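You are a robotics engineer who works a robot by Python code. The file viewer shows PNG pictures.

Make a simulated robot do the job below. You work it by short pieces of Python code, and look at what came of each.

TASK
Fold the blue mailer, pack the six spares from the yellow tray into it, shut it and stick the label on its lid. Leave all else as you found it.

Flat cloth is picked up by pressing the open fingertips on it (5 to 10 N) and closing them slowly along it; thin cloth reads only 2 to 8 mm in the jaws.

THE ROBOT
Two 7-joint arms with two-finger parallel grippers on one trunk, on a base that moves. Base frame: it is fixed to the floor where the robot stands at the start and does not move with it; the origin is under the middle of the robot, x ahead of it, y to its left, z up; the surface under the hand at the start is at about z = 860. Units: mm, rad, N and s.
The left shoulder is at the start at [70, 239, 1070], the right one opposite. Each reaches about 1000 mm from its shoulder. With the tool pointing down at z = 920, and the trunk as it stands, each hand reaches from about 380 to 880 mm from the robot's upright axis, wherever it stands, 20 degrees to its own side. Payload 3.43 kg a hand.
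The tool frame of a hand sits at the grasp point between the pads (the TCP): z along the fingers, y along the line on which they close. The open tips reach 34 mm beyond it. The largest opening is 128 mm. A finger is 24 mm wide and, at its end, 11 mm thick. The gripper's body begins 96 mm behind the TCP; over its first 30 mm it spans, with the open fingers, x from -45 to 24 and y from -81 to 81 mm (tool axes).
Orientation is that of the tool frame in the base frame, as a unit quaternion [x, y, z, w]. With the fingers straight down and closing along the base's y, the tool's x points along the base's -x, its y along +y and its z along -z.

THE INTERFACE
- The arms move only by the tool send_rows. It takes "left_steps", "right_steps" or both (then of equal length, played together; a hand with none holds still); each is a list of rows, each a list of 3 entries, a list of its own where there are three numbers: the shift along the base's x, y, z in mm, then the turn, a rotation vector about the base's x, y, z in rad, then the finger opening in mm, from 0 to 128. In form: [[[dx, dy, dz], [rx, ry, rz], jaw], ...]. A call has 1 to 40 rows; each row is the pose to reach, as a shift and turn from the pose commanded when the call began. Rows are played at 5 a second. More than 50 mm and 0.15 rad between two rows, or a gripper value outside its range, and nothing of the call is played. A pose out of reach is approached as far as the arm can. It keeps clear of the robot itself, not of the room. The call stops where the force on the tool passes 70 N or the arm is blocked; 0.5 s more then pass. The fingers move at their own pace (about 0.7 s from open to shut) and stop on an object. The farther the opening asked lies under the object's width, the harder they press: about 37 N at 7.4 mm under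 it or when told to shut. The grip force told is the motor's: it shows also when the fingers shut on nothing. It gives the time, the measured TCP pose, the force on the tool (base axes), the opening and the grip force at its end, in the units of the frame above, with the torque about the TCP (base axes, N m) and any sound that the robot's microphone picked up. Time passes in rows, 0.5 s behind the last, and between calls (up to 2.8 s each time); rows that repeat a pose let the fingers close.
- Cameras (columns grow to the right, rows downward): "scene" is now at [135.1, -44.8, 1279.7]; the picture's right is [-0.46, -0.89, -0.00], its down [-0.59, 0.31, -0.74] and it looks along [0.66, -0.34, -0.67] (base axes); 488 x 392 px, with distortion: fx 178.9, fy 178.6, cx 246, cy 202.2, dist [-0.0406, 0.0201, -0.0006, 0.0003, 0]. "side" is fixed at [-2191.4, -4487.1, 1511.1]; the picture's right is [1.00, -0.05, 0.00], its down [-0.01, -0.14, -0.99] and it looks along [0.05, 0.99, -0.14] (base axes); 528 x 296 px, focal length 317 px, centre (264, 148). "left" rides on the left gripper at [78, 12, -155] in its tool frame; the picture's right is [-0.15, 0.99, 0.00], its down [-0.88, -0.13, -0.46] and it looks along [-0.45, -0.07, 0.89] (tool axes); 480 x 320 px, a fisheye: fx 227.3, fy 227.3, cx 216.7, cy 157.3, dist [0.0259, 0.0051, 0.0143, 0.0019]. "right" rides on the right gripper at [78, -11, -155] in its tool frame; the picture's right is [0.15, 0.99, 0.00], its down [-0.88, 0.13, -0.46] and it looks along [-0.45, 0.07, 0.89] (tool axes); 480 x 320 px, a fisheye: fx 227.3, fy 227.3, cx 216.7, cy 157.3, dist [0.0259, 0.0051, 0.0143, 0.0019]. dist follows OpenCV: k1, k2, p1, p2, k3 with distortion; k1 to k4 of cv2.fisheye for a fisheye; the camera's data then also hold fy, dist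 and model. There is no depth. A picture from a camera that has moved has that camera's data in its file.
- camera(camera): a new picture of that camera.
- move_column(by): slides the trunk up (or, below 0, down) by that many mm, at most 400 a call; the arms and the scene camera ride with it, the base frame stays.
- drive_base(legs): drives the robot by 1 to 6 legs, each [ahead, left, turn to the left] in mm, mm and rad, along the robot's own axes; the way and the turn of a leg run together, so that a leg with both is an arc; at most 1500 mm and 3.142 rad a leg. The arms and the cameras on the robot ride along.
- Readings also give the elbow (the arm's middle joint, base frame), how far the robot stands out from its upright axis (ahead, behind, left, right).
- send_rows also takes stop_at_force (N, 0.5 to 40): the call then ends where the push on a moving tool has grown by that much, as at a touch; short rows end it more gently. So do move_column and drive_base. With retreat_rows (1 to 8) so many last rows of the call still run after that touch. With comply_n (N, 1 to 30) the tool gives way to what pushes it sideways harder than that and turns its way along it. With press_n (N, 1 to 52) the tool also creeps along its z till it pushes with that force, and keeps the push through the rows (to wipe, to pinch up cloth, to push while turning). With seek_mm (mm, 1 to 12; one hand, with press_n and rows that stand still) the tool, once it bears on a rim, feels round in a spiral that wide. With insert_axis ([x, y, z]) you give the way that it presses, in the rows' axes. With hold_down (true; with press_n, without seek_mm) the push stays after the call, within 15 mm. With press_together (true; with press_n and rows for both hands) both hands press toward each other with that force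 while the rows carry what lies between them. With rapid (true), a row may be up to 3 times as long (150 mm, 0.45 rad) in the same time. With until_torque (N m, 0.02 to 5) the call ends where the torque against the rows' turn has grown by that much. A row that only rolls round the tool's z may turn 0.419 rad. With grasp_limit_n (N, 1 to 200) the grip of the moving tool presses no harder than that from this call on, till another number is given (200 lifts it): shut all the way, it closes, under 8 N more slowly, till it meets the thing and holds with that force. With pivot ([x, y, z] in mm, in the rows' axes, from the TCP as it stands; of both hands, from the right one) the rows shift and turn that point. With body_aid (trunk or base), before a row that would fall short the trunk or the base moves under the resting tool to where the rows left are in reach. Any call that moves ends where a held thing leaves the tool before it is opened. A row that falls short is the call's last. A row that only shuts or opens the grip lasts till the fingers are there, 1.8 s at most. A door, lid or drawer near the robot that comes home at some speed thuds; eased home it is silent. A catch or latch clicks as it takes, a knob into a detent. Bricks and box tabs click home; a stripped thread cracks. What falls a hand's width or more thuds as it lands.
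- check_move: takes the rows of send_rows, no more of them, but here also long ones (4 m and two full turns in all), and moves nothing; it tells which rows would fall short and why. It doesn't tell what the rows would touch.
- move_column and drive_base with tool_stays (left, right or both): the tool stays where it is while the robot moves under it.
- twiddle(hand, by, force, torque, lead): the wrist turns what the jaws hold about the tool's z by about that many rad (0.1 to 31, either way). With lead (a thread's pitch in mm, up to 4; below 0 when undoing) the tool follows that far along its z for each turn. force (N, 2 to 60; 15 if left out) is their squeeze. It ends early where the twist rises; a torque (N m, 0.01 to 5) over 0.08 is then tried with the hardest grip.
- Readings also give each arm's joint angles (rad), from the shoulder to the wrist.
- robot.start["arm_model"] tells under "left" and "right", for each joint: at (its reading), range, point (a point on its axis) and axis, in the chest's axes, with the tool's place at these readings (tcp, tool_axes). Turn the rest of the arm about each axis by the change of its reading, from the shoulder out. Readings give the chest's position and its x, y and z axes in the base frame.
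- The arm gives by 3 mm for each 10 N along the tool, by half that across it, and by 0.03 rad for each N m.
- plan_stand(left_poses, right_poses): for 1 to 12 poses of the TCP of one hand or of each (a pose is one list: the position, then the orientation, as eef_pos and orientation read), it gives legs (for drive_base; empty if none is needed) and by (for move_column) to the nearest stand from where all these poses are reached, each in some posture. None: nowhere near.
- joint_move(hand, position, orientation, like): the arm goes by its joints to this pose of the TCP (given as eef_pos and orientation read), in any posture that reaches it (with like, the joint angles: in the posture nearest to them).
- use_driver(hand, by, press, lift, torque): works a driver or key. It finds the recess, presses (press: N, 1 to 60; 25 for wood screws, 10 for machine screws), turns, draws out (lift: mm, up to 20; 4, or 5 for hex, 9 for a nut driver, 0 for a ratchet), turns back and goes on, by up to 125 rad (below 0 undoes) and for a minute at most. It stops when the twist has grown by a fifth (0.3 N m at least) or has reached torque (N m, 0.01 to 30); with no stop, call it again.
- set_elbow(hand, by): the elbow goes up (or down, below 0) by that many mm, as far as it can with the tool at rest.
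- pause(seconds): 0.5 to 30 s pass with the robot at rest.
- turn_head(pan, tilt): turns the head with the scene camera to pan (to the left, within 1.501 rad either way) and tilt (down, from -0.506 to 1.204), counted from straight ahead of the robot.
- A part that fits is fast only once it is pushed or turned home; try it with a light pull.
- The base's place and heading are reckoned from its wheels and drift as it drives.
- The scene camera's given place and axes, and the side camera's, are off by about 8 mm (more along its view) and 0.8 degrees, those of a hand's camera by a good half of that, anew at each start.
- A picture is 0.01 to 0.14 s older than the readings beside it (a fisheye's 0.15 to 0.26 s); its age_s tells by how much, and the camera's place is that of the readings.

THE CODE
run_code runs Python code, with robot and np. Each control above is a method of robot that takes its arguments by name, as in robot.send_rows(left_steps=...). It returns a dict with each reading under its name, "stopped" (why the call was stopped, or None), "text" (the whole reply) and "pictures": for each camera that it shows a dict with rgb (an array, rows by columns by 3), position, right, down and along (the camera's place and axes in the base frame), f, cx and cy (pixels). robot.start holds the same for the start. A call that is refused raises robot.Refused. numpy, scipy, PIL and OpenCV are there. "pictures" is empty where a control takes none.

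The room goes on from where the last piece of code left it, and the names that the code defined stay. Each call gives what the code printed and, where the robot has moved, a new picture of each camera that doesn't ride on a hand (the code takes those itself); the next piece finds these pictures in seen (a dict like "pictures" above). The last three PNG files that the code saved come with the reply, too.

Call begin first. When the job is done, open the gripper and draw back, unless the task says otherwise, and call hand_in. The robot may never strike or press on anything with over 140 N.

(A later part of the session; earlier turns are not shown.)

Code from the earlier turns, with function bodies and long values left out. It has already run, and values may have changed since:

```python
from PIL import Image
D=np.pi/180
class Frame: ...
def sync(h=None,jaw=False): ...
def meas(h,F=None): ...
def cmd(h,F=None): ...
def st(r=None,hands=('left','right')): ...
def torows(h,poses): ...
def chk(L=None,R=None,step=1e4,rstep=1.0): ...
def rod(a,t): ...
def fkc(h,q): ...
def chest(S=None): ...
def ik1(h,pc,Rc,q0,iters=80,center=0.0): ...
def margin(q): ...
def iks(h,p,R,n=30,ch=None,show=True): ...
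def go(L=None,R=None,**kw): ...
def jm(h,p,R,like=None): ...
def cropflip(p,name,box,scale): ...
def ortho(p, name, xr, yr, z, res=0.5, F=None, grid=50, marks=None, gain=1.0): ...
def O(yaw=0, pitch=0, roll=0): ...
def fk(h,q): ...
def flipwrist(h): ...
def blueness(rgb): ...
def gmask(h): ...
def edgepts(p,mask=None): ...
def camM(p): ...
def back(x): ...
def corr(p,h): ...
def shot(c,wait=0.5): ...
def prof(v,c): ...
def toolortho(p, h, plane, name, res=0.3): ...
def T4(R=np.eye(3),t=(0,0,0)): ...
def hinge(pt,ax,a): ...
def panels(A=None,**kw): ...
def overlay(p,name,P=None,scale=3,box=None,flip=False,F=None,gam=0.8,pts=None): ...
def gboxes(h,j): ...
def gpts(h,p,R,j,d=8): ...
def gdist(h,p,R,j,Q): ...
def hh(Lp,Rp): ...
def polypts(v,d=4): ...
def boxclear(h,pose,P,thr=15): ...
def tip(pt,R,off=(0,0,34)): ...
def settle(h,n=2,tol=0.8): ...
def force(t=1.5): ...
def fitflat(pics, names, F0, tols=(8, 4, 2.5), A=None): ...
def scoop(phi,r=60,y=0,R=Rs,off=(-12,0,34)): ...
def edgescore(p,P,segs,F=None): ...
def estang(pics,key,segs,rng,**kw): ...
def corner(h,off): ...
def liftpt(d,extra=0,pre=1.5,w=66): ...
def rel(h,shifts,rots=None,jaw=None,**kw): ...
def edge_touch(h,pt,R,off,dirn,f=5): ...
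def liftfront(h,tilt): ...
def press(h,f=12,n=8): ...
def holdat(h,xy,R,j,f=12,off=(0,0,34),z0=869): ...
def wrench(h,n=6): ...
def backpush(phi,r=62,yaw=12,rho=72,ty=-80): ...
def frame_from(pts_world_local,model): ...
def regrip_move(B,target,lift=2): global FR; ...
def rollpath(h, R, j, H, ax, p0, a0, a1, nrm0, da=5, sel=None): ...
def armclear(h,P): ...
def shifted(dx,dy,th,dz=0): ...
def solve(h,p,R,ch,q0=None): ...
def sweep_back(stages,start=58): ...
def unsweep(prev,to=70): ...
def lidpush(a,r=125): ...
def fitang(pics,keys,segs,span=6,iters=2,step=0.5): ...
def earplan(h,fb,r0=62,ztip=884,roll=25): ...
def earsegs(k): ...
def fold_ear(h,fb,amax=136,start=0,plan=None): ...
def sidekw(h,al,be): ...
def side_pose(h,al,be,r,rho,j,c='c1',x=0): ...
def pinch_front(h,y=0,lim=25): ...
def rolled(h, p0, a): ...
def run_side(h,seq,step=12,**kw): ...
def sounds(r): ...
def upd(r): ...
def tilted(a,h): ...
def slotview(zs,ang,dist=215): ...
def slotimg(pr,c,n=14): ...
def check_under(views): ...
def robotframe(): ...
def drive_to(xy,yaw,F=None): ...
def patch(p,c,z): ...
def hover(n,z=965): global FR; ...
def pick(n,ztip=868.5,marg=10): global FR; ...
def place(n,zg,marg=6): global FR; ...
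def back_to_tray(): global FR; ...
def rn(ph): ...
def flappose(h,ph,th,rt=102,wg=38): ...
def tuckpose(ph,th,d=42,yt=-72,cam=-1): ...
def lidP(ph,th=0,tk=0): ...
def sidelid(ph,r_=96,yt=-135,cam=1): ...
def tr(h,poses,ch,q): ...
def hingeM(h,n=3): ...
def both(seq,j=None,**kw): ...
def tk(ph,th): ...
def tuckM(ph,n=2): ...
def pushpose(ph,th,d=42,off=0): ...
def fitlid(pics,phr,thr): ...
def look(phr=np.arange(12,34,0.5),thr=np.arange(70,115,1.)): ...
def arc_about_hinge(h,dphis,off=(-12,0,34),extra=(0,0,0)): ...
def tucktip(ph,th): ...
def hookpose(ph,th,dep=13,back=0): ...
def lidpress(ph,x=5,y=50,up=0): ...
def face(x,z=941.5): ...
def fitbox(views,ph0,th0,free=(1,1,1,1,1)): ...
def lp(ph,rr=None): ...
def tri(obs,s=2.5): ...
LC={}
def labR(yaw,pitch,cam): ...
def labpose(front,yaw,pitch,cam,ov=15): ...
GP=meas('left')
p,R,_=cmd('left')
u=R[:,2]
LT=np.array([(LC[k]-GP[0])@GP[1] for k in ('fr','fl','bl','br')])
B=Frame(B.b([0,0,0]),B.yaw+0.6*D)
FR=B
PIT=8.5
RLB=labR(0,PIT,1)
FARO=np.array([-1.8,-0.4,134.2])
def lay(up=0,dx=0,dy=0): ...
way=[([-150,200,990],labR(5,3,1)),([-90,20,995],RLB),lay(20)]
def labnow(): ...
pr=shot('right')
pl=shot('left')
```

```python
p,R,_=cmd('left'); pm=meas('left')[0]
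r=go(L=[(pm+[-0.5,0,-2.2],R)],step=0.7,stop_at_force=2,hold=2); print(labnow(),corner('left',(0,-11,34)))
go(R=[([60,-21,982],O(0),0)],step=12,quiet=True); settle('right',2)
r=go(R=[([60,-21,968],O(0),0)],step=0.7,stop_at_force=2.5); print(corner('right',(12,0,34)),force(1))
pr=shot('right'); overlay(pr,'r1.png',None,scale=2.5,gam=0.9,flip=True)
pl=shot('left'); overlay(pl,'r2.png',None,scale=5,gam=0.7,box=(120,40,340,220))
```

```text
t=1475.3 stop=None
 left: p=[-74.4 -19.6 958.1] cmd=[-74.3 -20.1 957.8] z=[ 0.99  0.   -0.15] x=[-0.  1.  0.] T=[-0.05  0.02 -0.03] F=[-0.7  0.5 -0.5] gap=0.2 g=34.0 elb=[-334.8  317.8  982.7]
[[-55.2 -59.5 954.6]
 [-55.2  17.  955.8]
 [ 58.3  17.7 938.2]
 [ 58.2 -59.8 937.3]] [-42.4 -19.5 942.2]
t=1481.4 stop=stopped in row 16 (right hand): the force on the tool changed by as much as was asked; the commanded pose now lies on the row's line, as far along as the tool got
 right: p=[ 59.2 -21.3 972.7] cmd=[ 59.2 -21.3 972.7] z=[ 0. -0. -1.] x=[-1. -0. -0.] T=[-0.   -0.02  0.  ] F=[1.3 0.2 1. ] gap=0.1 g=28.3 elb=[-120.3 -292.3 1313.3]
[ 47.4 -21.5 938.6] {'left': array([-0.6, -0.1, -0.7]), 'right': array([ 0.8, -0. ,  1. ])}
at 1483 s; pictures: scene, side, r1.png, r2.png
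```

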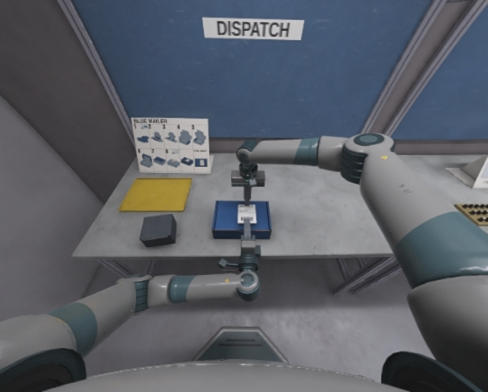

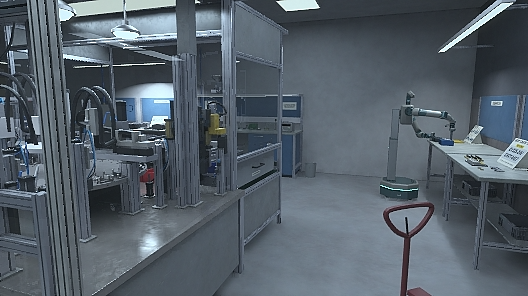

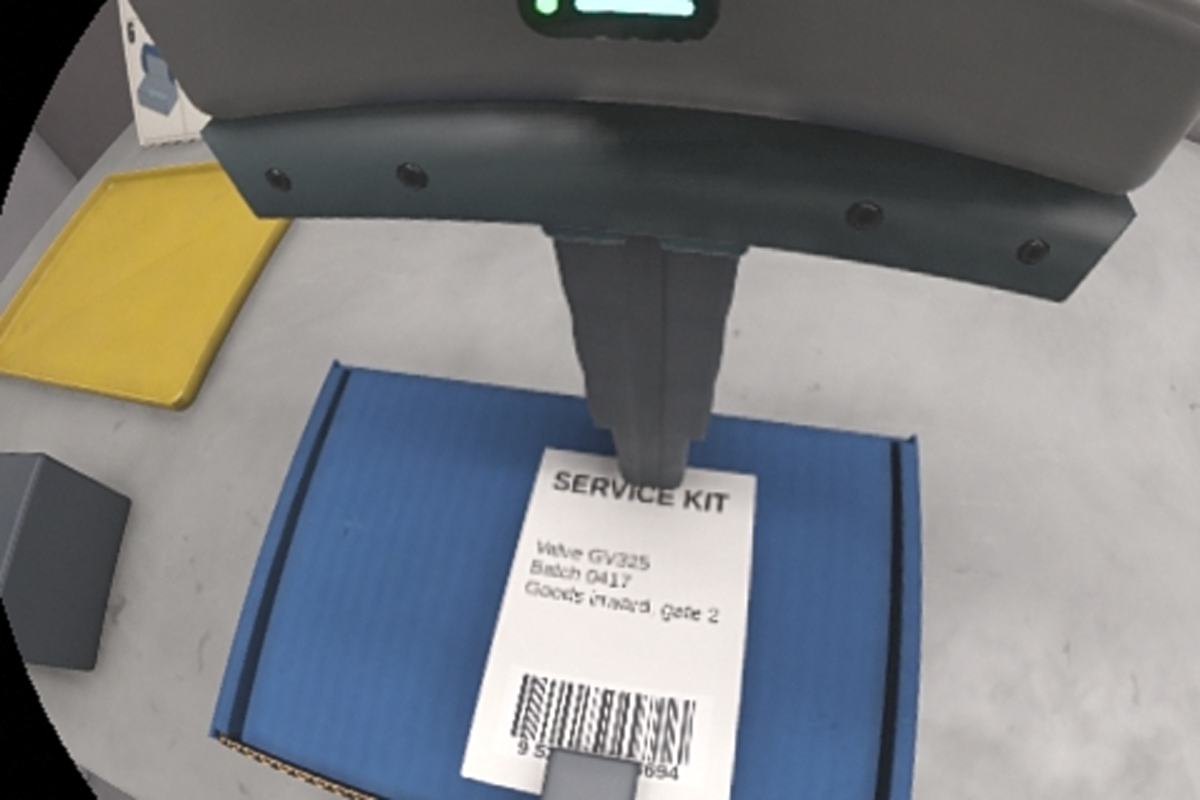

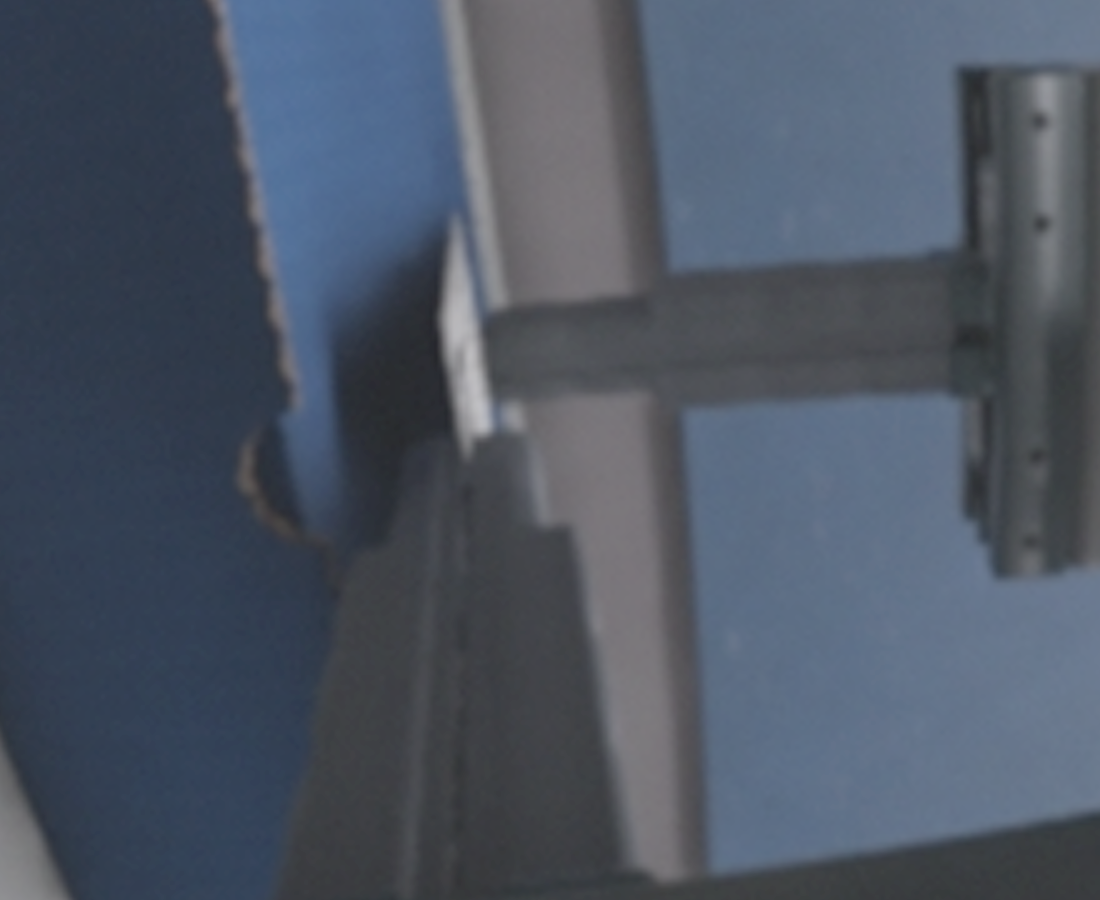

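```python
press('right',4); print(corner('right',(12,0,34)),force(1))
go(L=[(None,None,5)],hold=5); print(force(1))
p,R,_=cmd('left')
r=go(L=[(p+[-10,0,0.8],R),(p+[-22,0,1.5],R),(p+[-45,0,4],R)],step=2.5,stop_at_force=5); print(force(1),corner('right',(12,0,34)))
pr=shot('right'); overlay(pr,'r1.png',None,scale=2.5,gam=0.9,flip=True)
pl=shot('left'); overlay(pl,'r2.png',None,scale=5,gam=0.7,box=(120,40,340,220))
```

```text
t=1485.1 stop=None
 right: p=[ 59.3 -21.4 972.5] cmd=[ 59.3 -21.4 972.5] z=[ 0. -0. -1.] x=[-1. -0. -0.] T=[-0.    0.03 -0.04] F=[0.2 1.5 2.1] gap=0.1 g=29.0 elb=[-117.3 -291.3 1313.9]
[ 47.4 -21.5 938.5] {'left': array([ 0.2, -0.2, -1.2]), 'right': array([-0.3,  0.3,  3.4])}
t=1487.7 stop=None
 left: p=[-74.5 -19.5 957.8] cmd=[-74.3 -20.1 957.8] z=[ 0.99  0.   -0.15] x=[-0.  1. -0.] T=[-0.04  0.    0.01] F=[ 0.1 -0.1 -0.6] gap=4.1 g=0.5 elb=[-334.8  317.8  982.7]
{'left': array([ 0.2,  0.1, -0.5]), 'right': array([-0.4, -0.2,  4.5])}
t=1493.3 stop=None
 left: p=[-118.9  -18.7  961.4] cmd=[-119.3  -20.1  961.8] z=[ 0.99  0.   -0.15] x=[-0.  1.  0.] T=[-0.    0.03  0.01] F=[-0.1  0.3  0. ] gap=4.0 g=0.0 elb=[-362.3  317.   968.6]
{'left': array([0.1, 0. , 0.2]), 'right': array([-0.8, -0.1,  3.7])} [ 48.6 -22.3 937.5]
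at 1495 s; pictures: scene, side, r1.png, r2.png
```

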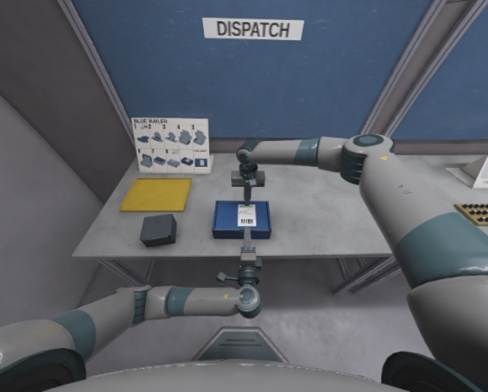

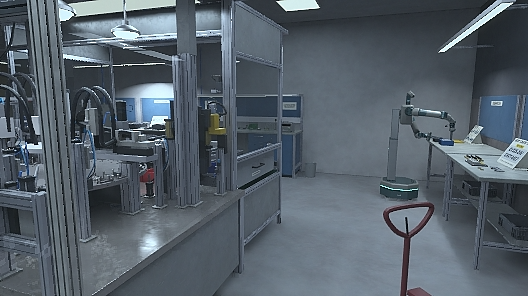

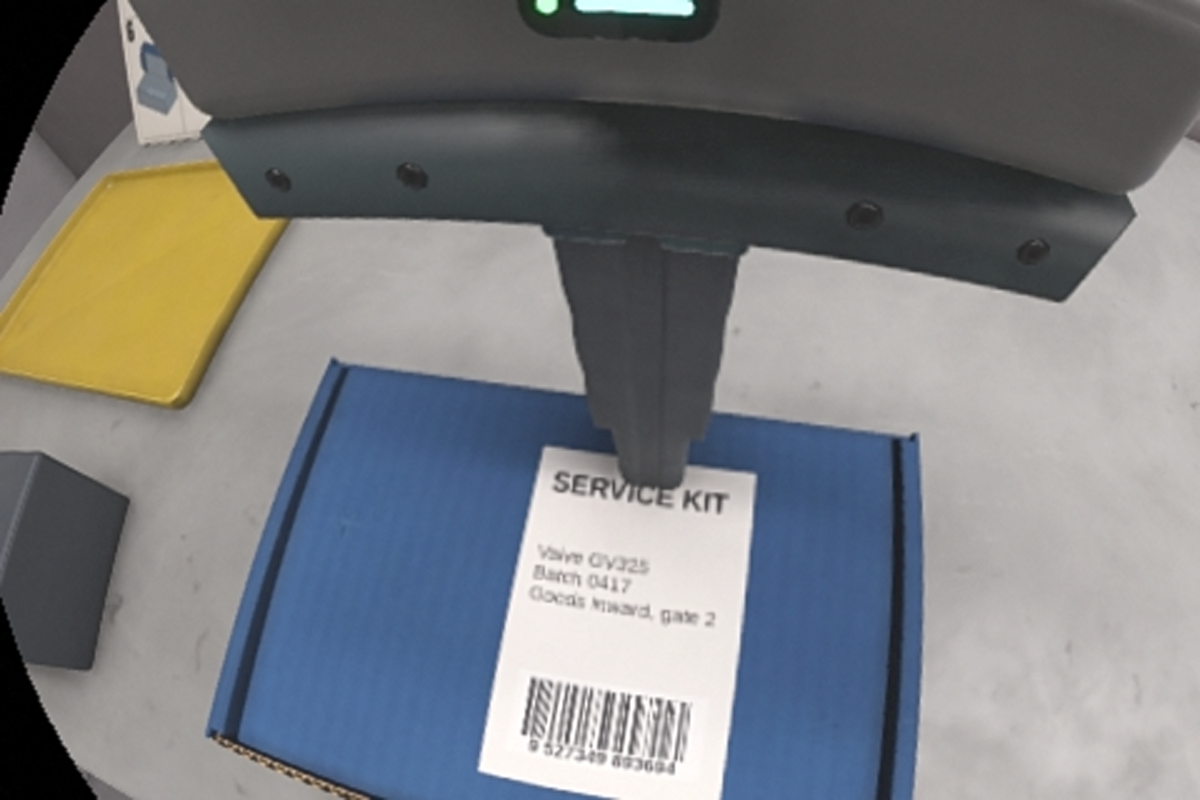

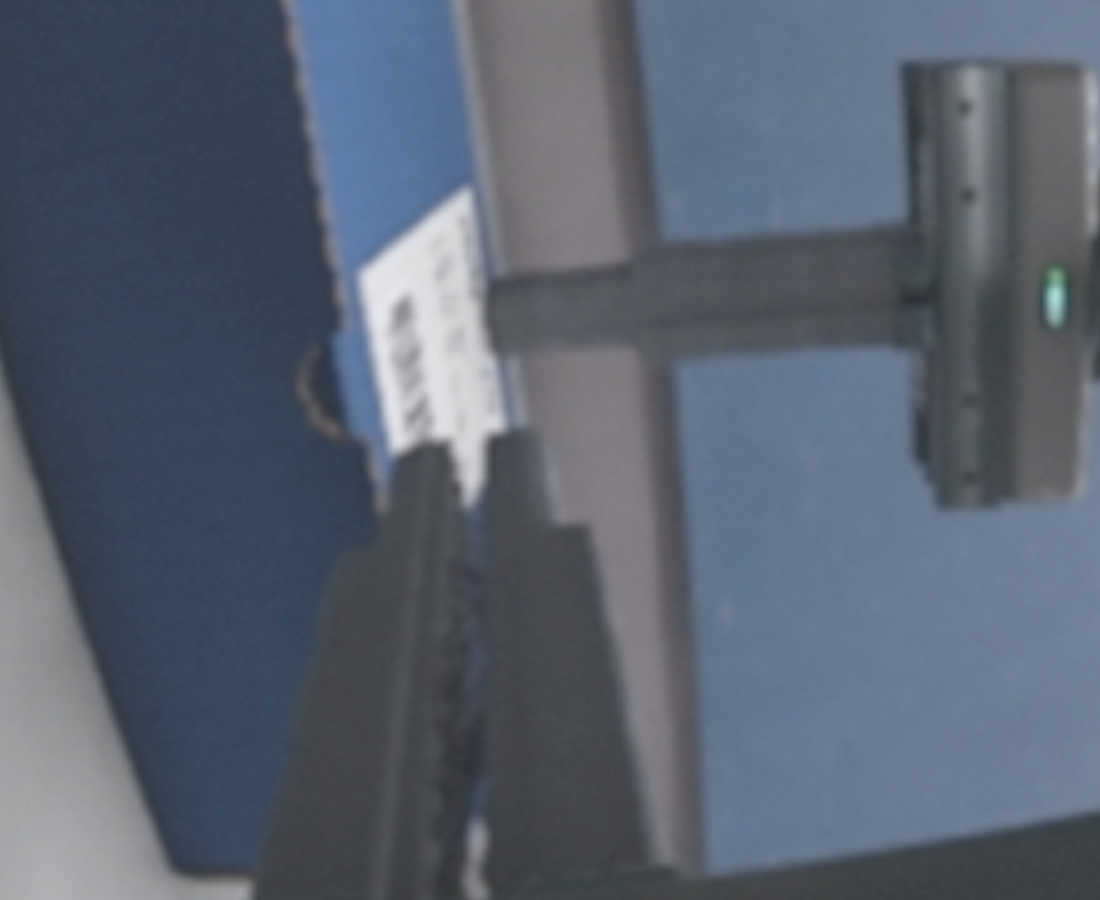

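```python
p,R,_=cmd('left')
go(L=[(p+[-50,0,15],R,40),([-170,150,1000],labR(0,10,1),128)],step=25,quiet=True); sync('left')
def lidz(x): return 937.5-(55-x)*0.02
def dab(x,y,f=10,n=9):
    go(R=[([x,y,lidz(x)+34+5],O(0),0)],step=15,quiet=True,hold=1)
    go(R=[([x,y,lidz(x)+34+1.5],O(0),0)],quiet=True)
    r=upd(robot.send_rows(right_steps=[[[0,0,0],[0,0,0],0.0]]*n,press_n=f,insert_axis=[0,0,-1])); sync('right')
    print((x,y),r['stopped'],np.round(corner('right',(0,0,34)),1),np.round(np.array(r['right_mean force'])@FR.R,1) if 'right_mean force' in r else '',np.round(np.array(r['right_wrist_force'])@FR.R,1) if 'right_wrist_force' in r else '')
    p=cmd('right')[0]; go(R=[([p[0],p[1],lidz(x)+34+6],O(0),0)],quiet=True); sync('right')
p=cmd('right')[0]; go(R=[(p+[0,0,7],O(0),0)],step=3,quiet=True); sync('right')
for x in (0,44,22,-22,-44): dab(x,-21)
go(R=[([30,-21,1030],O(0),0)],quiet=True); sync('right')
pr=shot('right'); ortho(pr,'r1.png',(-100,100),(-140,140),937,res=0.28,grid=20,gain=1.0)
```

```text
(0, -21) None [ -2.2 -20.7 936.4] [-1.2 -0.7  8.3] [-1.  -0.5 10.5]
(44, -21) None [ 43.7 -21.5 937.5] [-1.7 -0.9  9. ] [-2.1 -0.6 10.2]
(22, -21) None [ 21.8 -21.4 936.7] [-1.3 -1.5  8.5] [-1.4 -2.3 11.1]
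(-22, -21) None [-21.5 -22.2 934.4] [-1.7 -1.5  9. ] [-2.3 -1.   9.4]
(-44, -21) None [-43.5 -21.6 935.7] [-1.2 -0.3  8.7] [-0.9 -0.2  9.8]
at 1524 s; pictures: scene, side, r1.png
```

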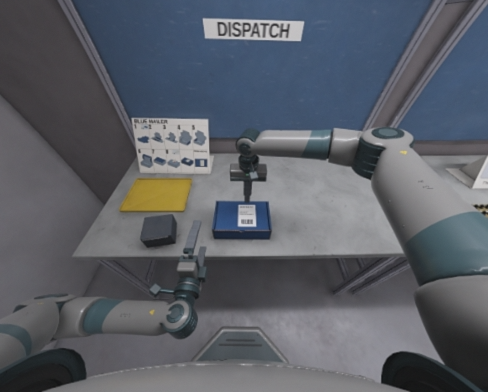

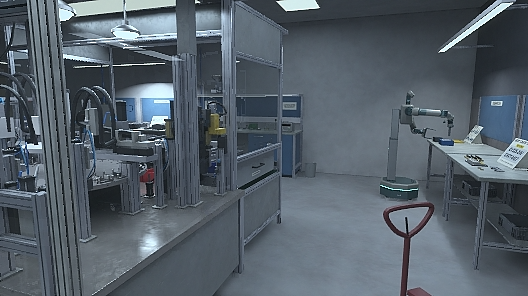

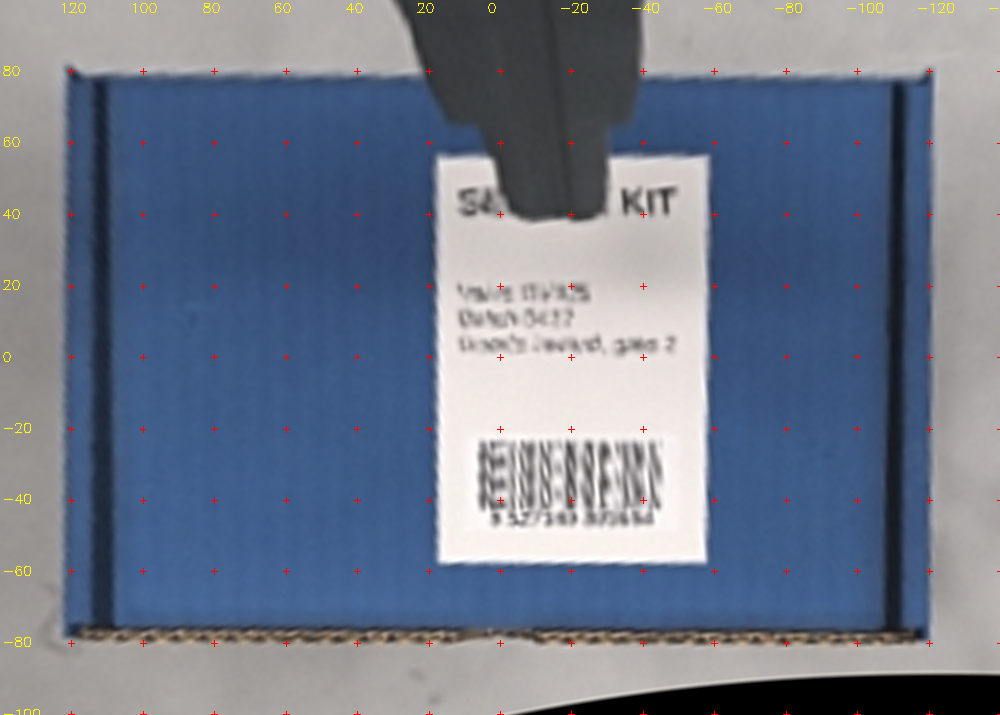

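```python
go(R=[([44,4,990],O(0),0)],quiet=True)
for x in (44,22,0,-22,-44): dab(x,4)
for x in (-44,-22,0,22,44): dab(x,-45)
go(R=[([30,-21,1030],O(0),0)],quiet=True); sync('right')
pa=shot('right'); A_=ortho(pa,None,(-100,100),(-140,140),937,res=0.35,grid=20,gain=1.0)
# light drag test
go(R=[([0,-21,lidz(0)+34+4],O(0),0)],step=15,quiet=True,hold=1)
r=upd(robot.send_rows(right_steps=[[[0,0,0],[0,0,0],0.0]]*8,press_n=3,insert_axis=[0,0,-1])); sync('right'); st(r,['right'])
r=rel('right',[[0,-s,0] for s in (1,2,3,4,5,5,5)],press_n=3,insert_axis=[0,0,-1]); print(force(1))
p=cmd('right')[0]; go(R=[(p+[0,0,8],O(0),0),([30,-21,1030],O(0),0)],step=10,quiet=True); sync('right')
pb=shot('right'); B_=ortho(pb,None,(-100,100),(-140,140),937,res=0.35,grid=20,gain=1.0)
Image.fromarray(np.vstack([A_,B_])).save('r1.png')
```

```text
(44, 4) None [ 42.7   3.1 938.8] [-1.7 -1.   9. ] [-2.3 -0.9 10.3]
(22, 4) None [ 21.2   2.7 937. ] [-1.8 -1.1  9.2] [-1.5 -0.9  9.2]
(0, 4) None [  1.3   5.1 936.1] [-1.2 -0.9  8.8] [-1.3 -1.1 10.3]
(-22, 4) None [-20.7   1.7 935.3] [-1.4 -1.1  8.5] [-3.4 -2.7 10.8]
(-44, 4) None [-44.6   2.9 934.2] [-1.1 -0.7  8.2] [-1.5 -0.8 10.2]
(-44, -45) None [-44.3 -45.2 934.8] [-1.  -0.5  8.8] [-1.   0.4 10.4]
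(-22, -45) None [-21.1 -46.  935.8] [-1.5 -1.4  9.2] [-1.4 -2.7  9.9]
(0, -45) None [ -0.4 -43.8 934.9] [-1.6 -0.7  9. ] [-2.4 -0.8 10.3]
(22, -45) None [ 22.3 -43.7 936.6] [-0.6 -0.8  9. ] [ 0.4 -1.  10.3]
(44, -45) None [ 44.4 -44.4 937.2] [-1.6 -0.5  8.6] [-2.2 -0.5  9.6]
t=1571.0 stop=None
 right: p=[  2.4 -20.6 969.4] cmd=[  2.4 -20.6 969.4] z=[-0.  0. -1.] x=[-1.  0.  0.] T=[-0.04 -0.05 -0.01] F=[-0.2 -0.1  5.3] gap=0.1 g=28.5 elb=[-129.8 -324.9 1280.9]
t=1572.6 stop=None
 right: p=[  2.1 -25.9 969.5] cmd=[  2.1 -25.9 969.5] z=[-0.  0. -1.] x=[-1.  0.  0.] T=[-0.01 -0.06  0.  ] F=[0.1 0.7 2.2] gap=0.1 g=28.7 elb=[-132.7 -328.2 1278. ]
{'left': array([0.2, 0.1, 0. ]), 'right': array([0.7, 1. , 2.5])}
at 1576 s; pictures: scene, side, r1.png
```

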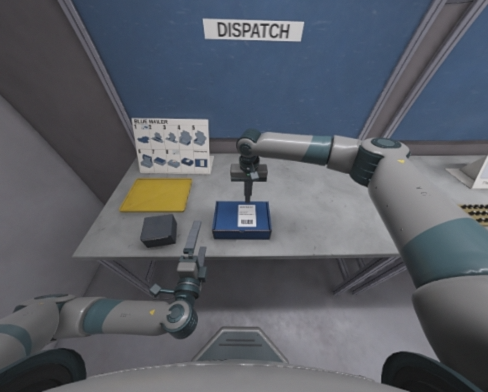

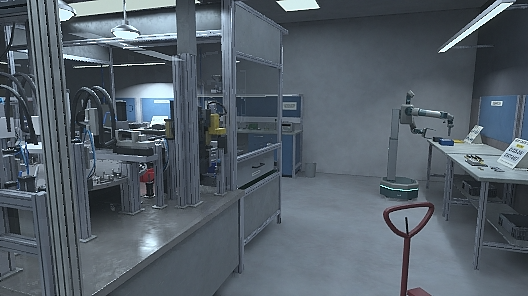

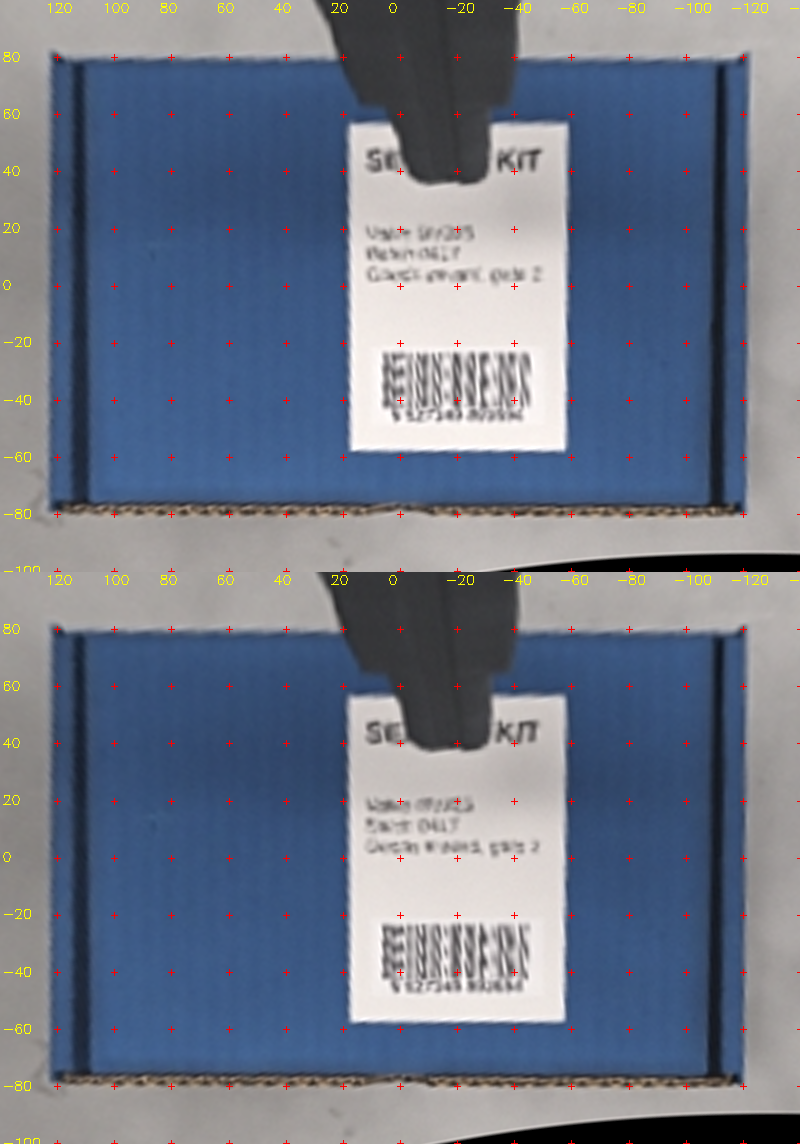

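```python
go(R=[([-40,-60,1080],O(0),128),([-150,-60,1010],O(0,32),128)],quiet=True,hold=4); sync('right')
force(20)
pr=shot('right'); overlay(pr,'r1.png',None,scale=4,gam=0.7,flip=True,box=(100,60,400,260))
pl=shot('left'); overlay(pl,'r2.png',None,scale=2.5,gam=0.8,pts=[LC['topBR'],LC['topFR'],LC['barR'],LC['barL']])
go(R=[([-130,-260,1120],O(0,5),128)],L=[([-200,220,985],labR(0,5,1),128)],quiet=True); sync()
ps=shot('scene'); overlay(ps,'r3.png',None,scale=4,gam=0.9,box=(70,100,370,290),pts=[LC['topBR'],LC['topFR']]); st()
```

```text
t=1602.5 stop=None
 left: p=[-201.9  219.4  987.3] cmd=[-201.8  219.5  987.3] z=[ 1.    0.   -0.09] x=[-0.  1. -0.] T=[-0.01  0.01  0.  ] F=[-0.4 -0.1  0.1] gap=127.8 g=0.0 elb=[-443.5  553.5 1067.7]
 right: p=[-129.4 -261.3 1119.9] cmd=[-129.3 -261.4 1120. ] z=[ 0.09 -0.   -1.  ] x=[-1.   -0.01 -0.09] T=[-0.04  0.01 -0.04] F=[-0.9  1.2  0.2] gap=127.7 g=0.0 elb=[-283.2 -569.3 1390.4]
at 1602 s; pictures: scene, side, r1.png, r2.png, r3.png
```

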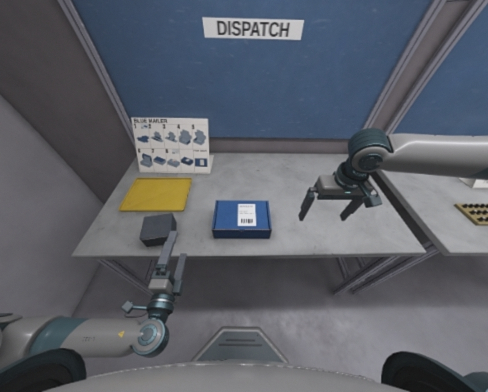

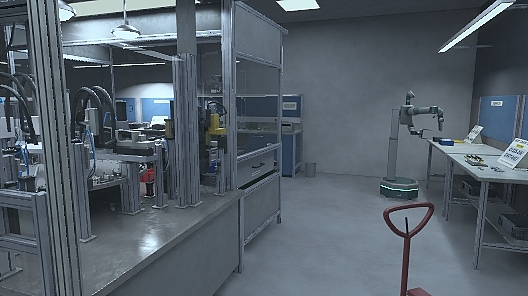

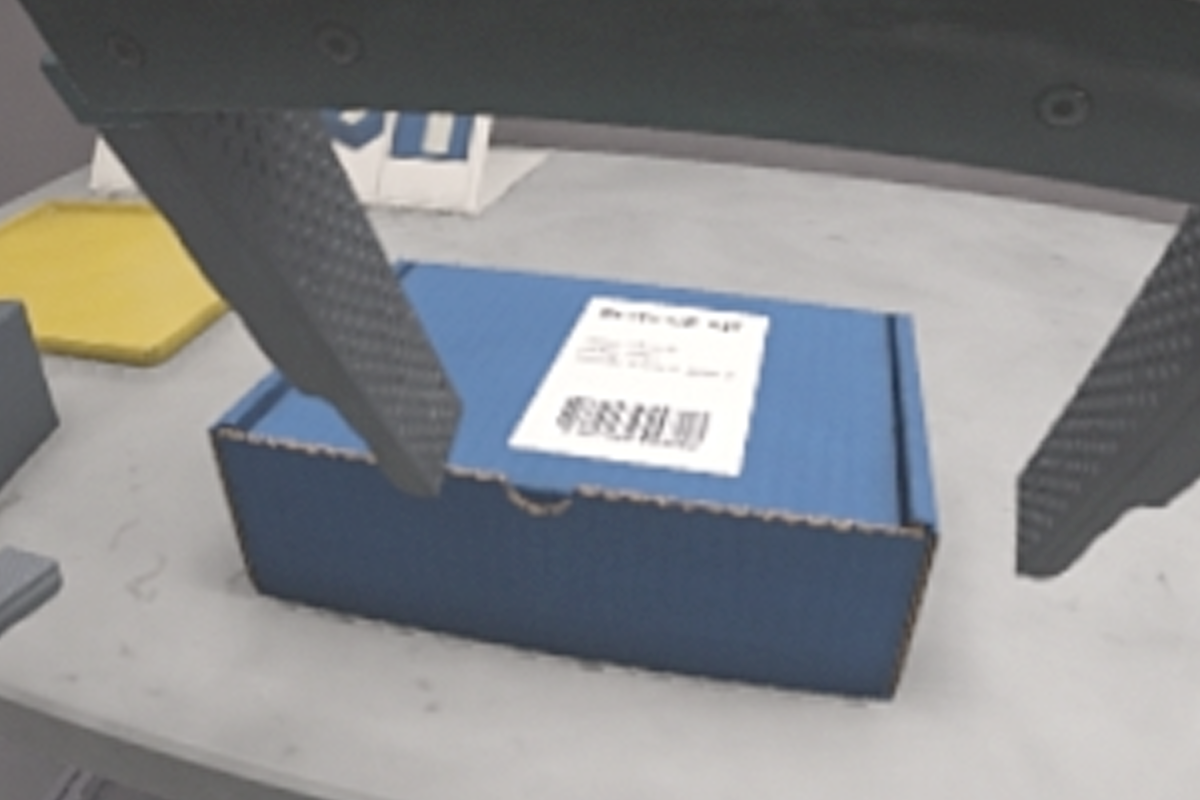

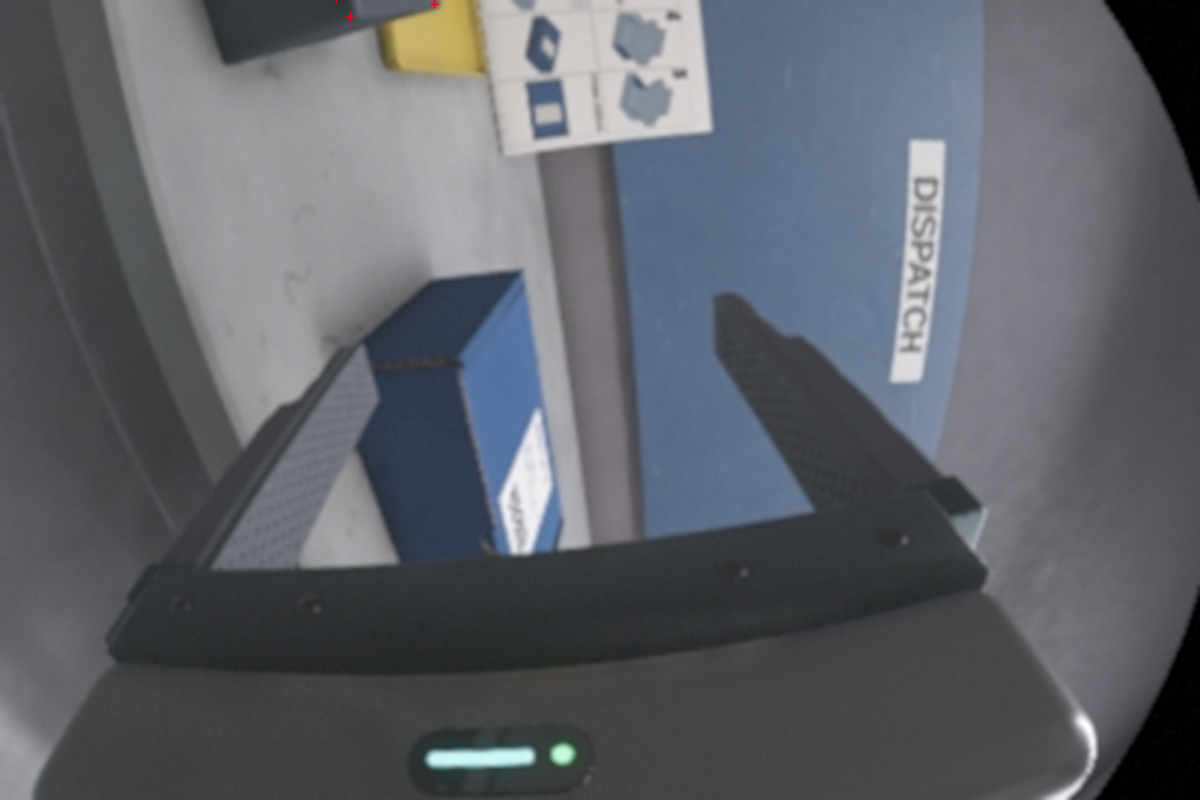

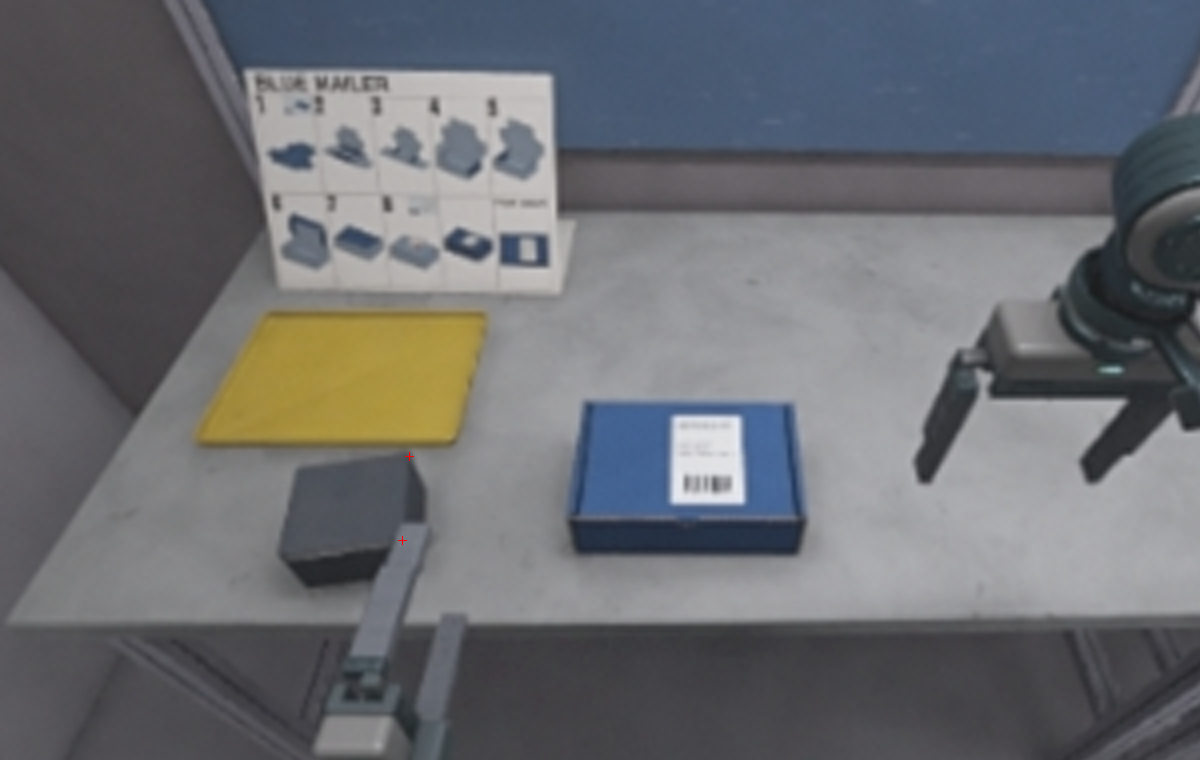

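```python
r=upd(robot.drive_base(legs=[[-150,0,0]])); sync(); print(r['stopped']); st()
```

```text
None
t=1603.7 stop=None
 left: p=[-356.6  223.1  988.4] cmd=[-356.6  223.1  988.4] z=[ 1.    0.01 -0.09] x=[-0.01  1.   -0.  ] T=[ 0.03  0.04 -0.01] F=[-1.1 -0.4  0. ] gap=127.8 g=0.1 elb=[-597.2  554.8 1065.8]
 right: p=[-284.4 -256.5 1122.1] cmd=[-284.4 -256.5 1122.1] z=[ 0.09 -0.   -1.  ] x=[-1.   -0.01 -0.09] T=[ 0.02 -0.06 -0.02] F=[-0.6 -0.6  0.4] gap=127.7 g=0.0 elb=[-430.7 -568.  1394.3]
at 1604 s; pictures: scene, side
```

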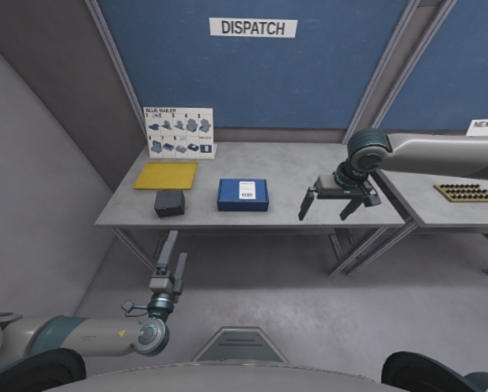

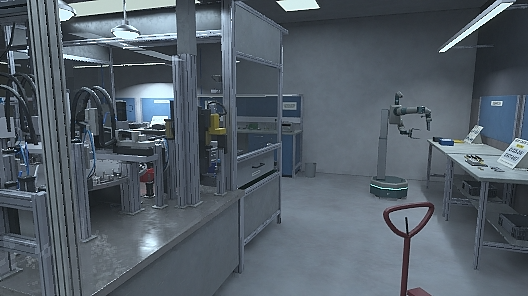

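Request:
hand_in()

```text
Handed in.
```

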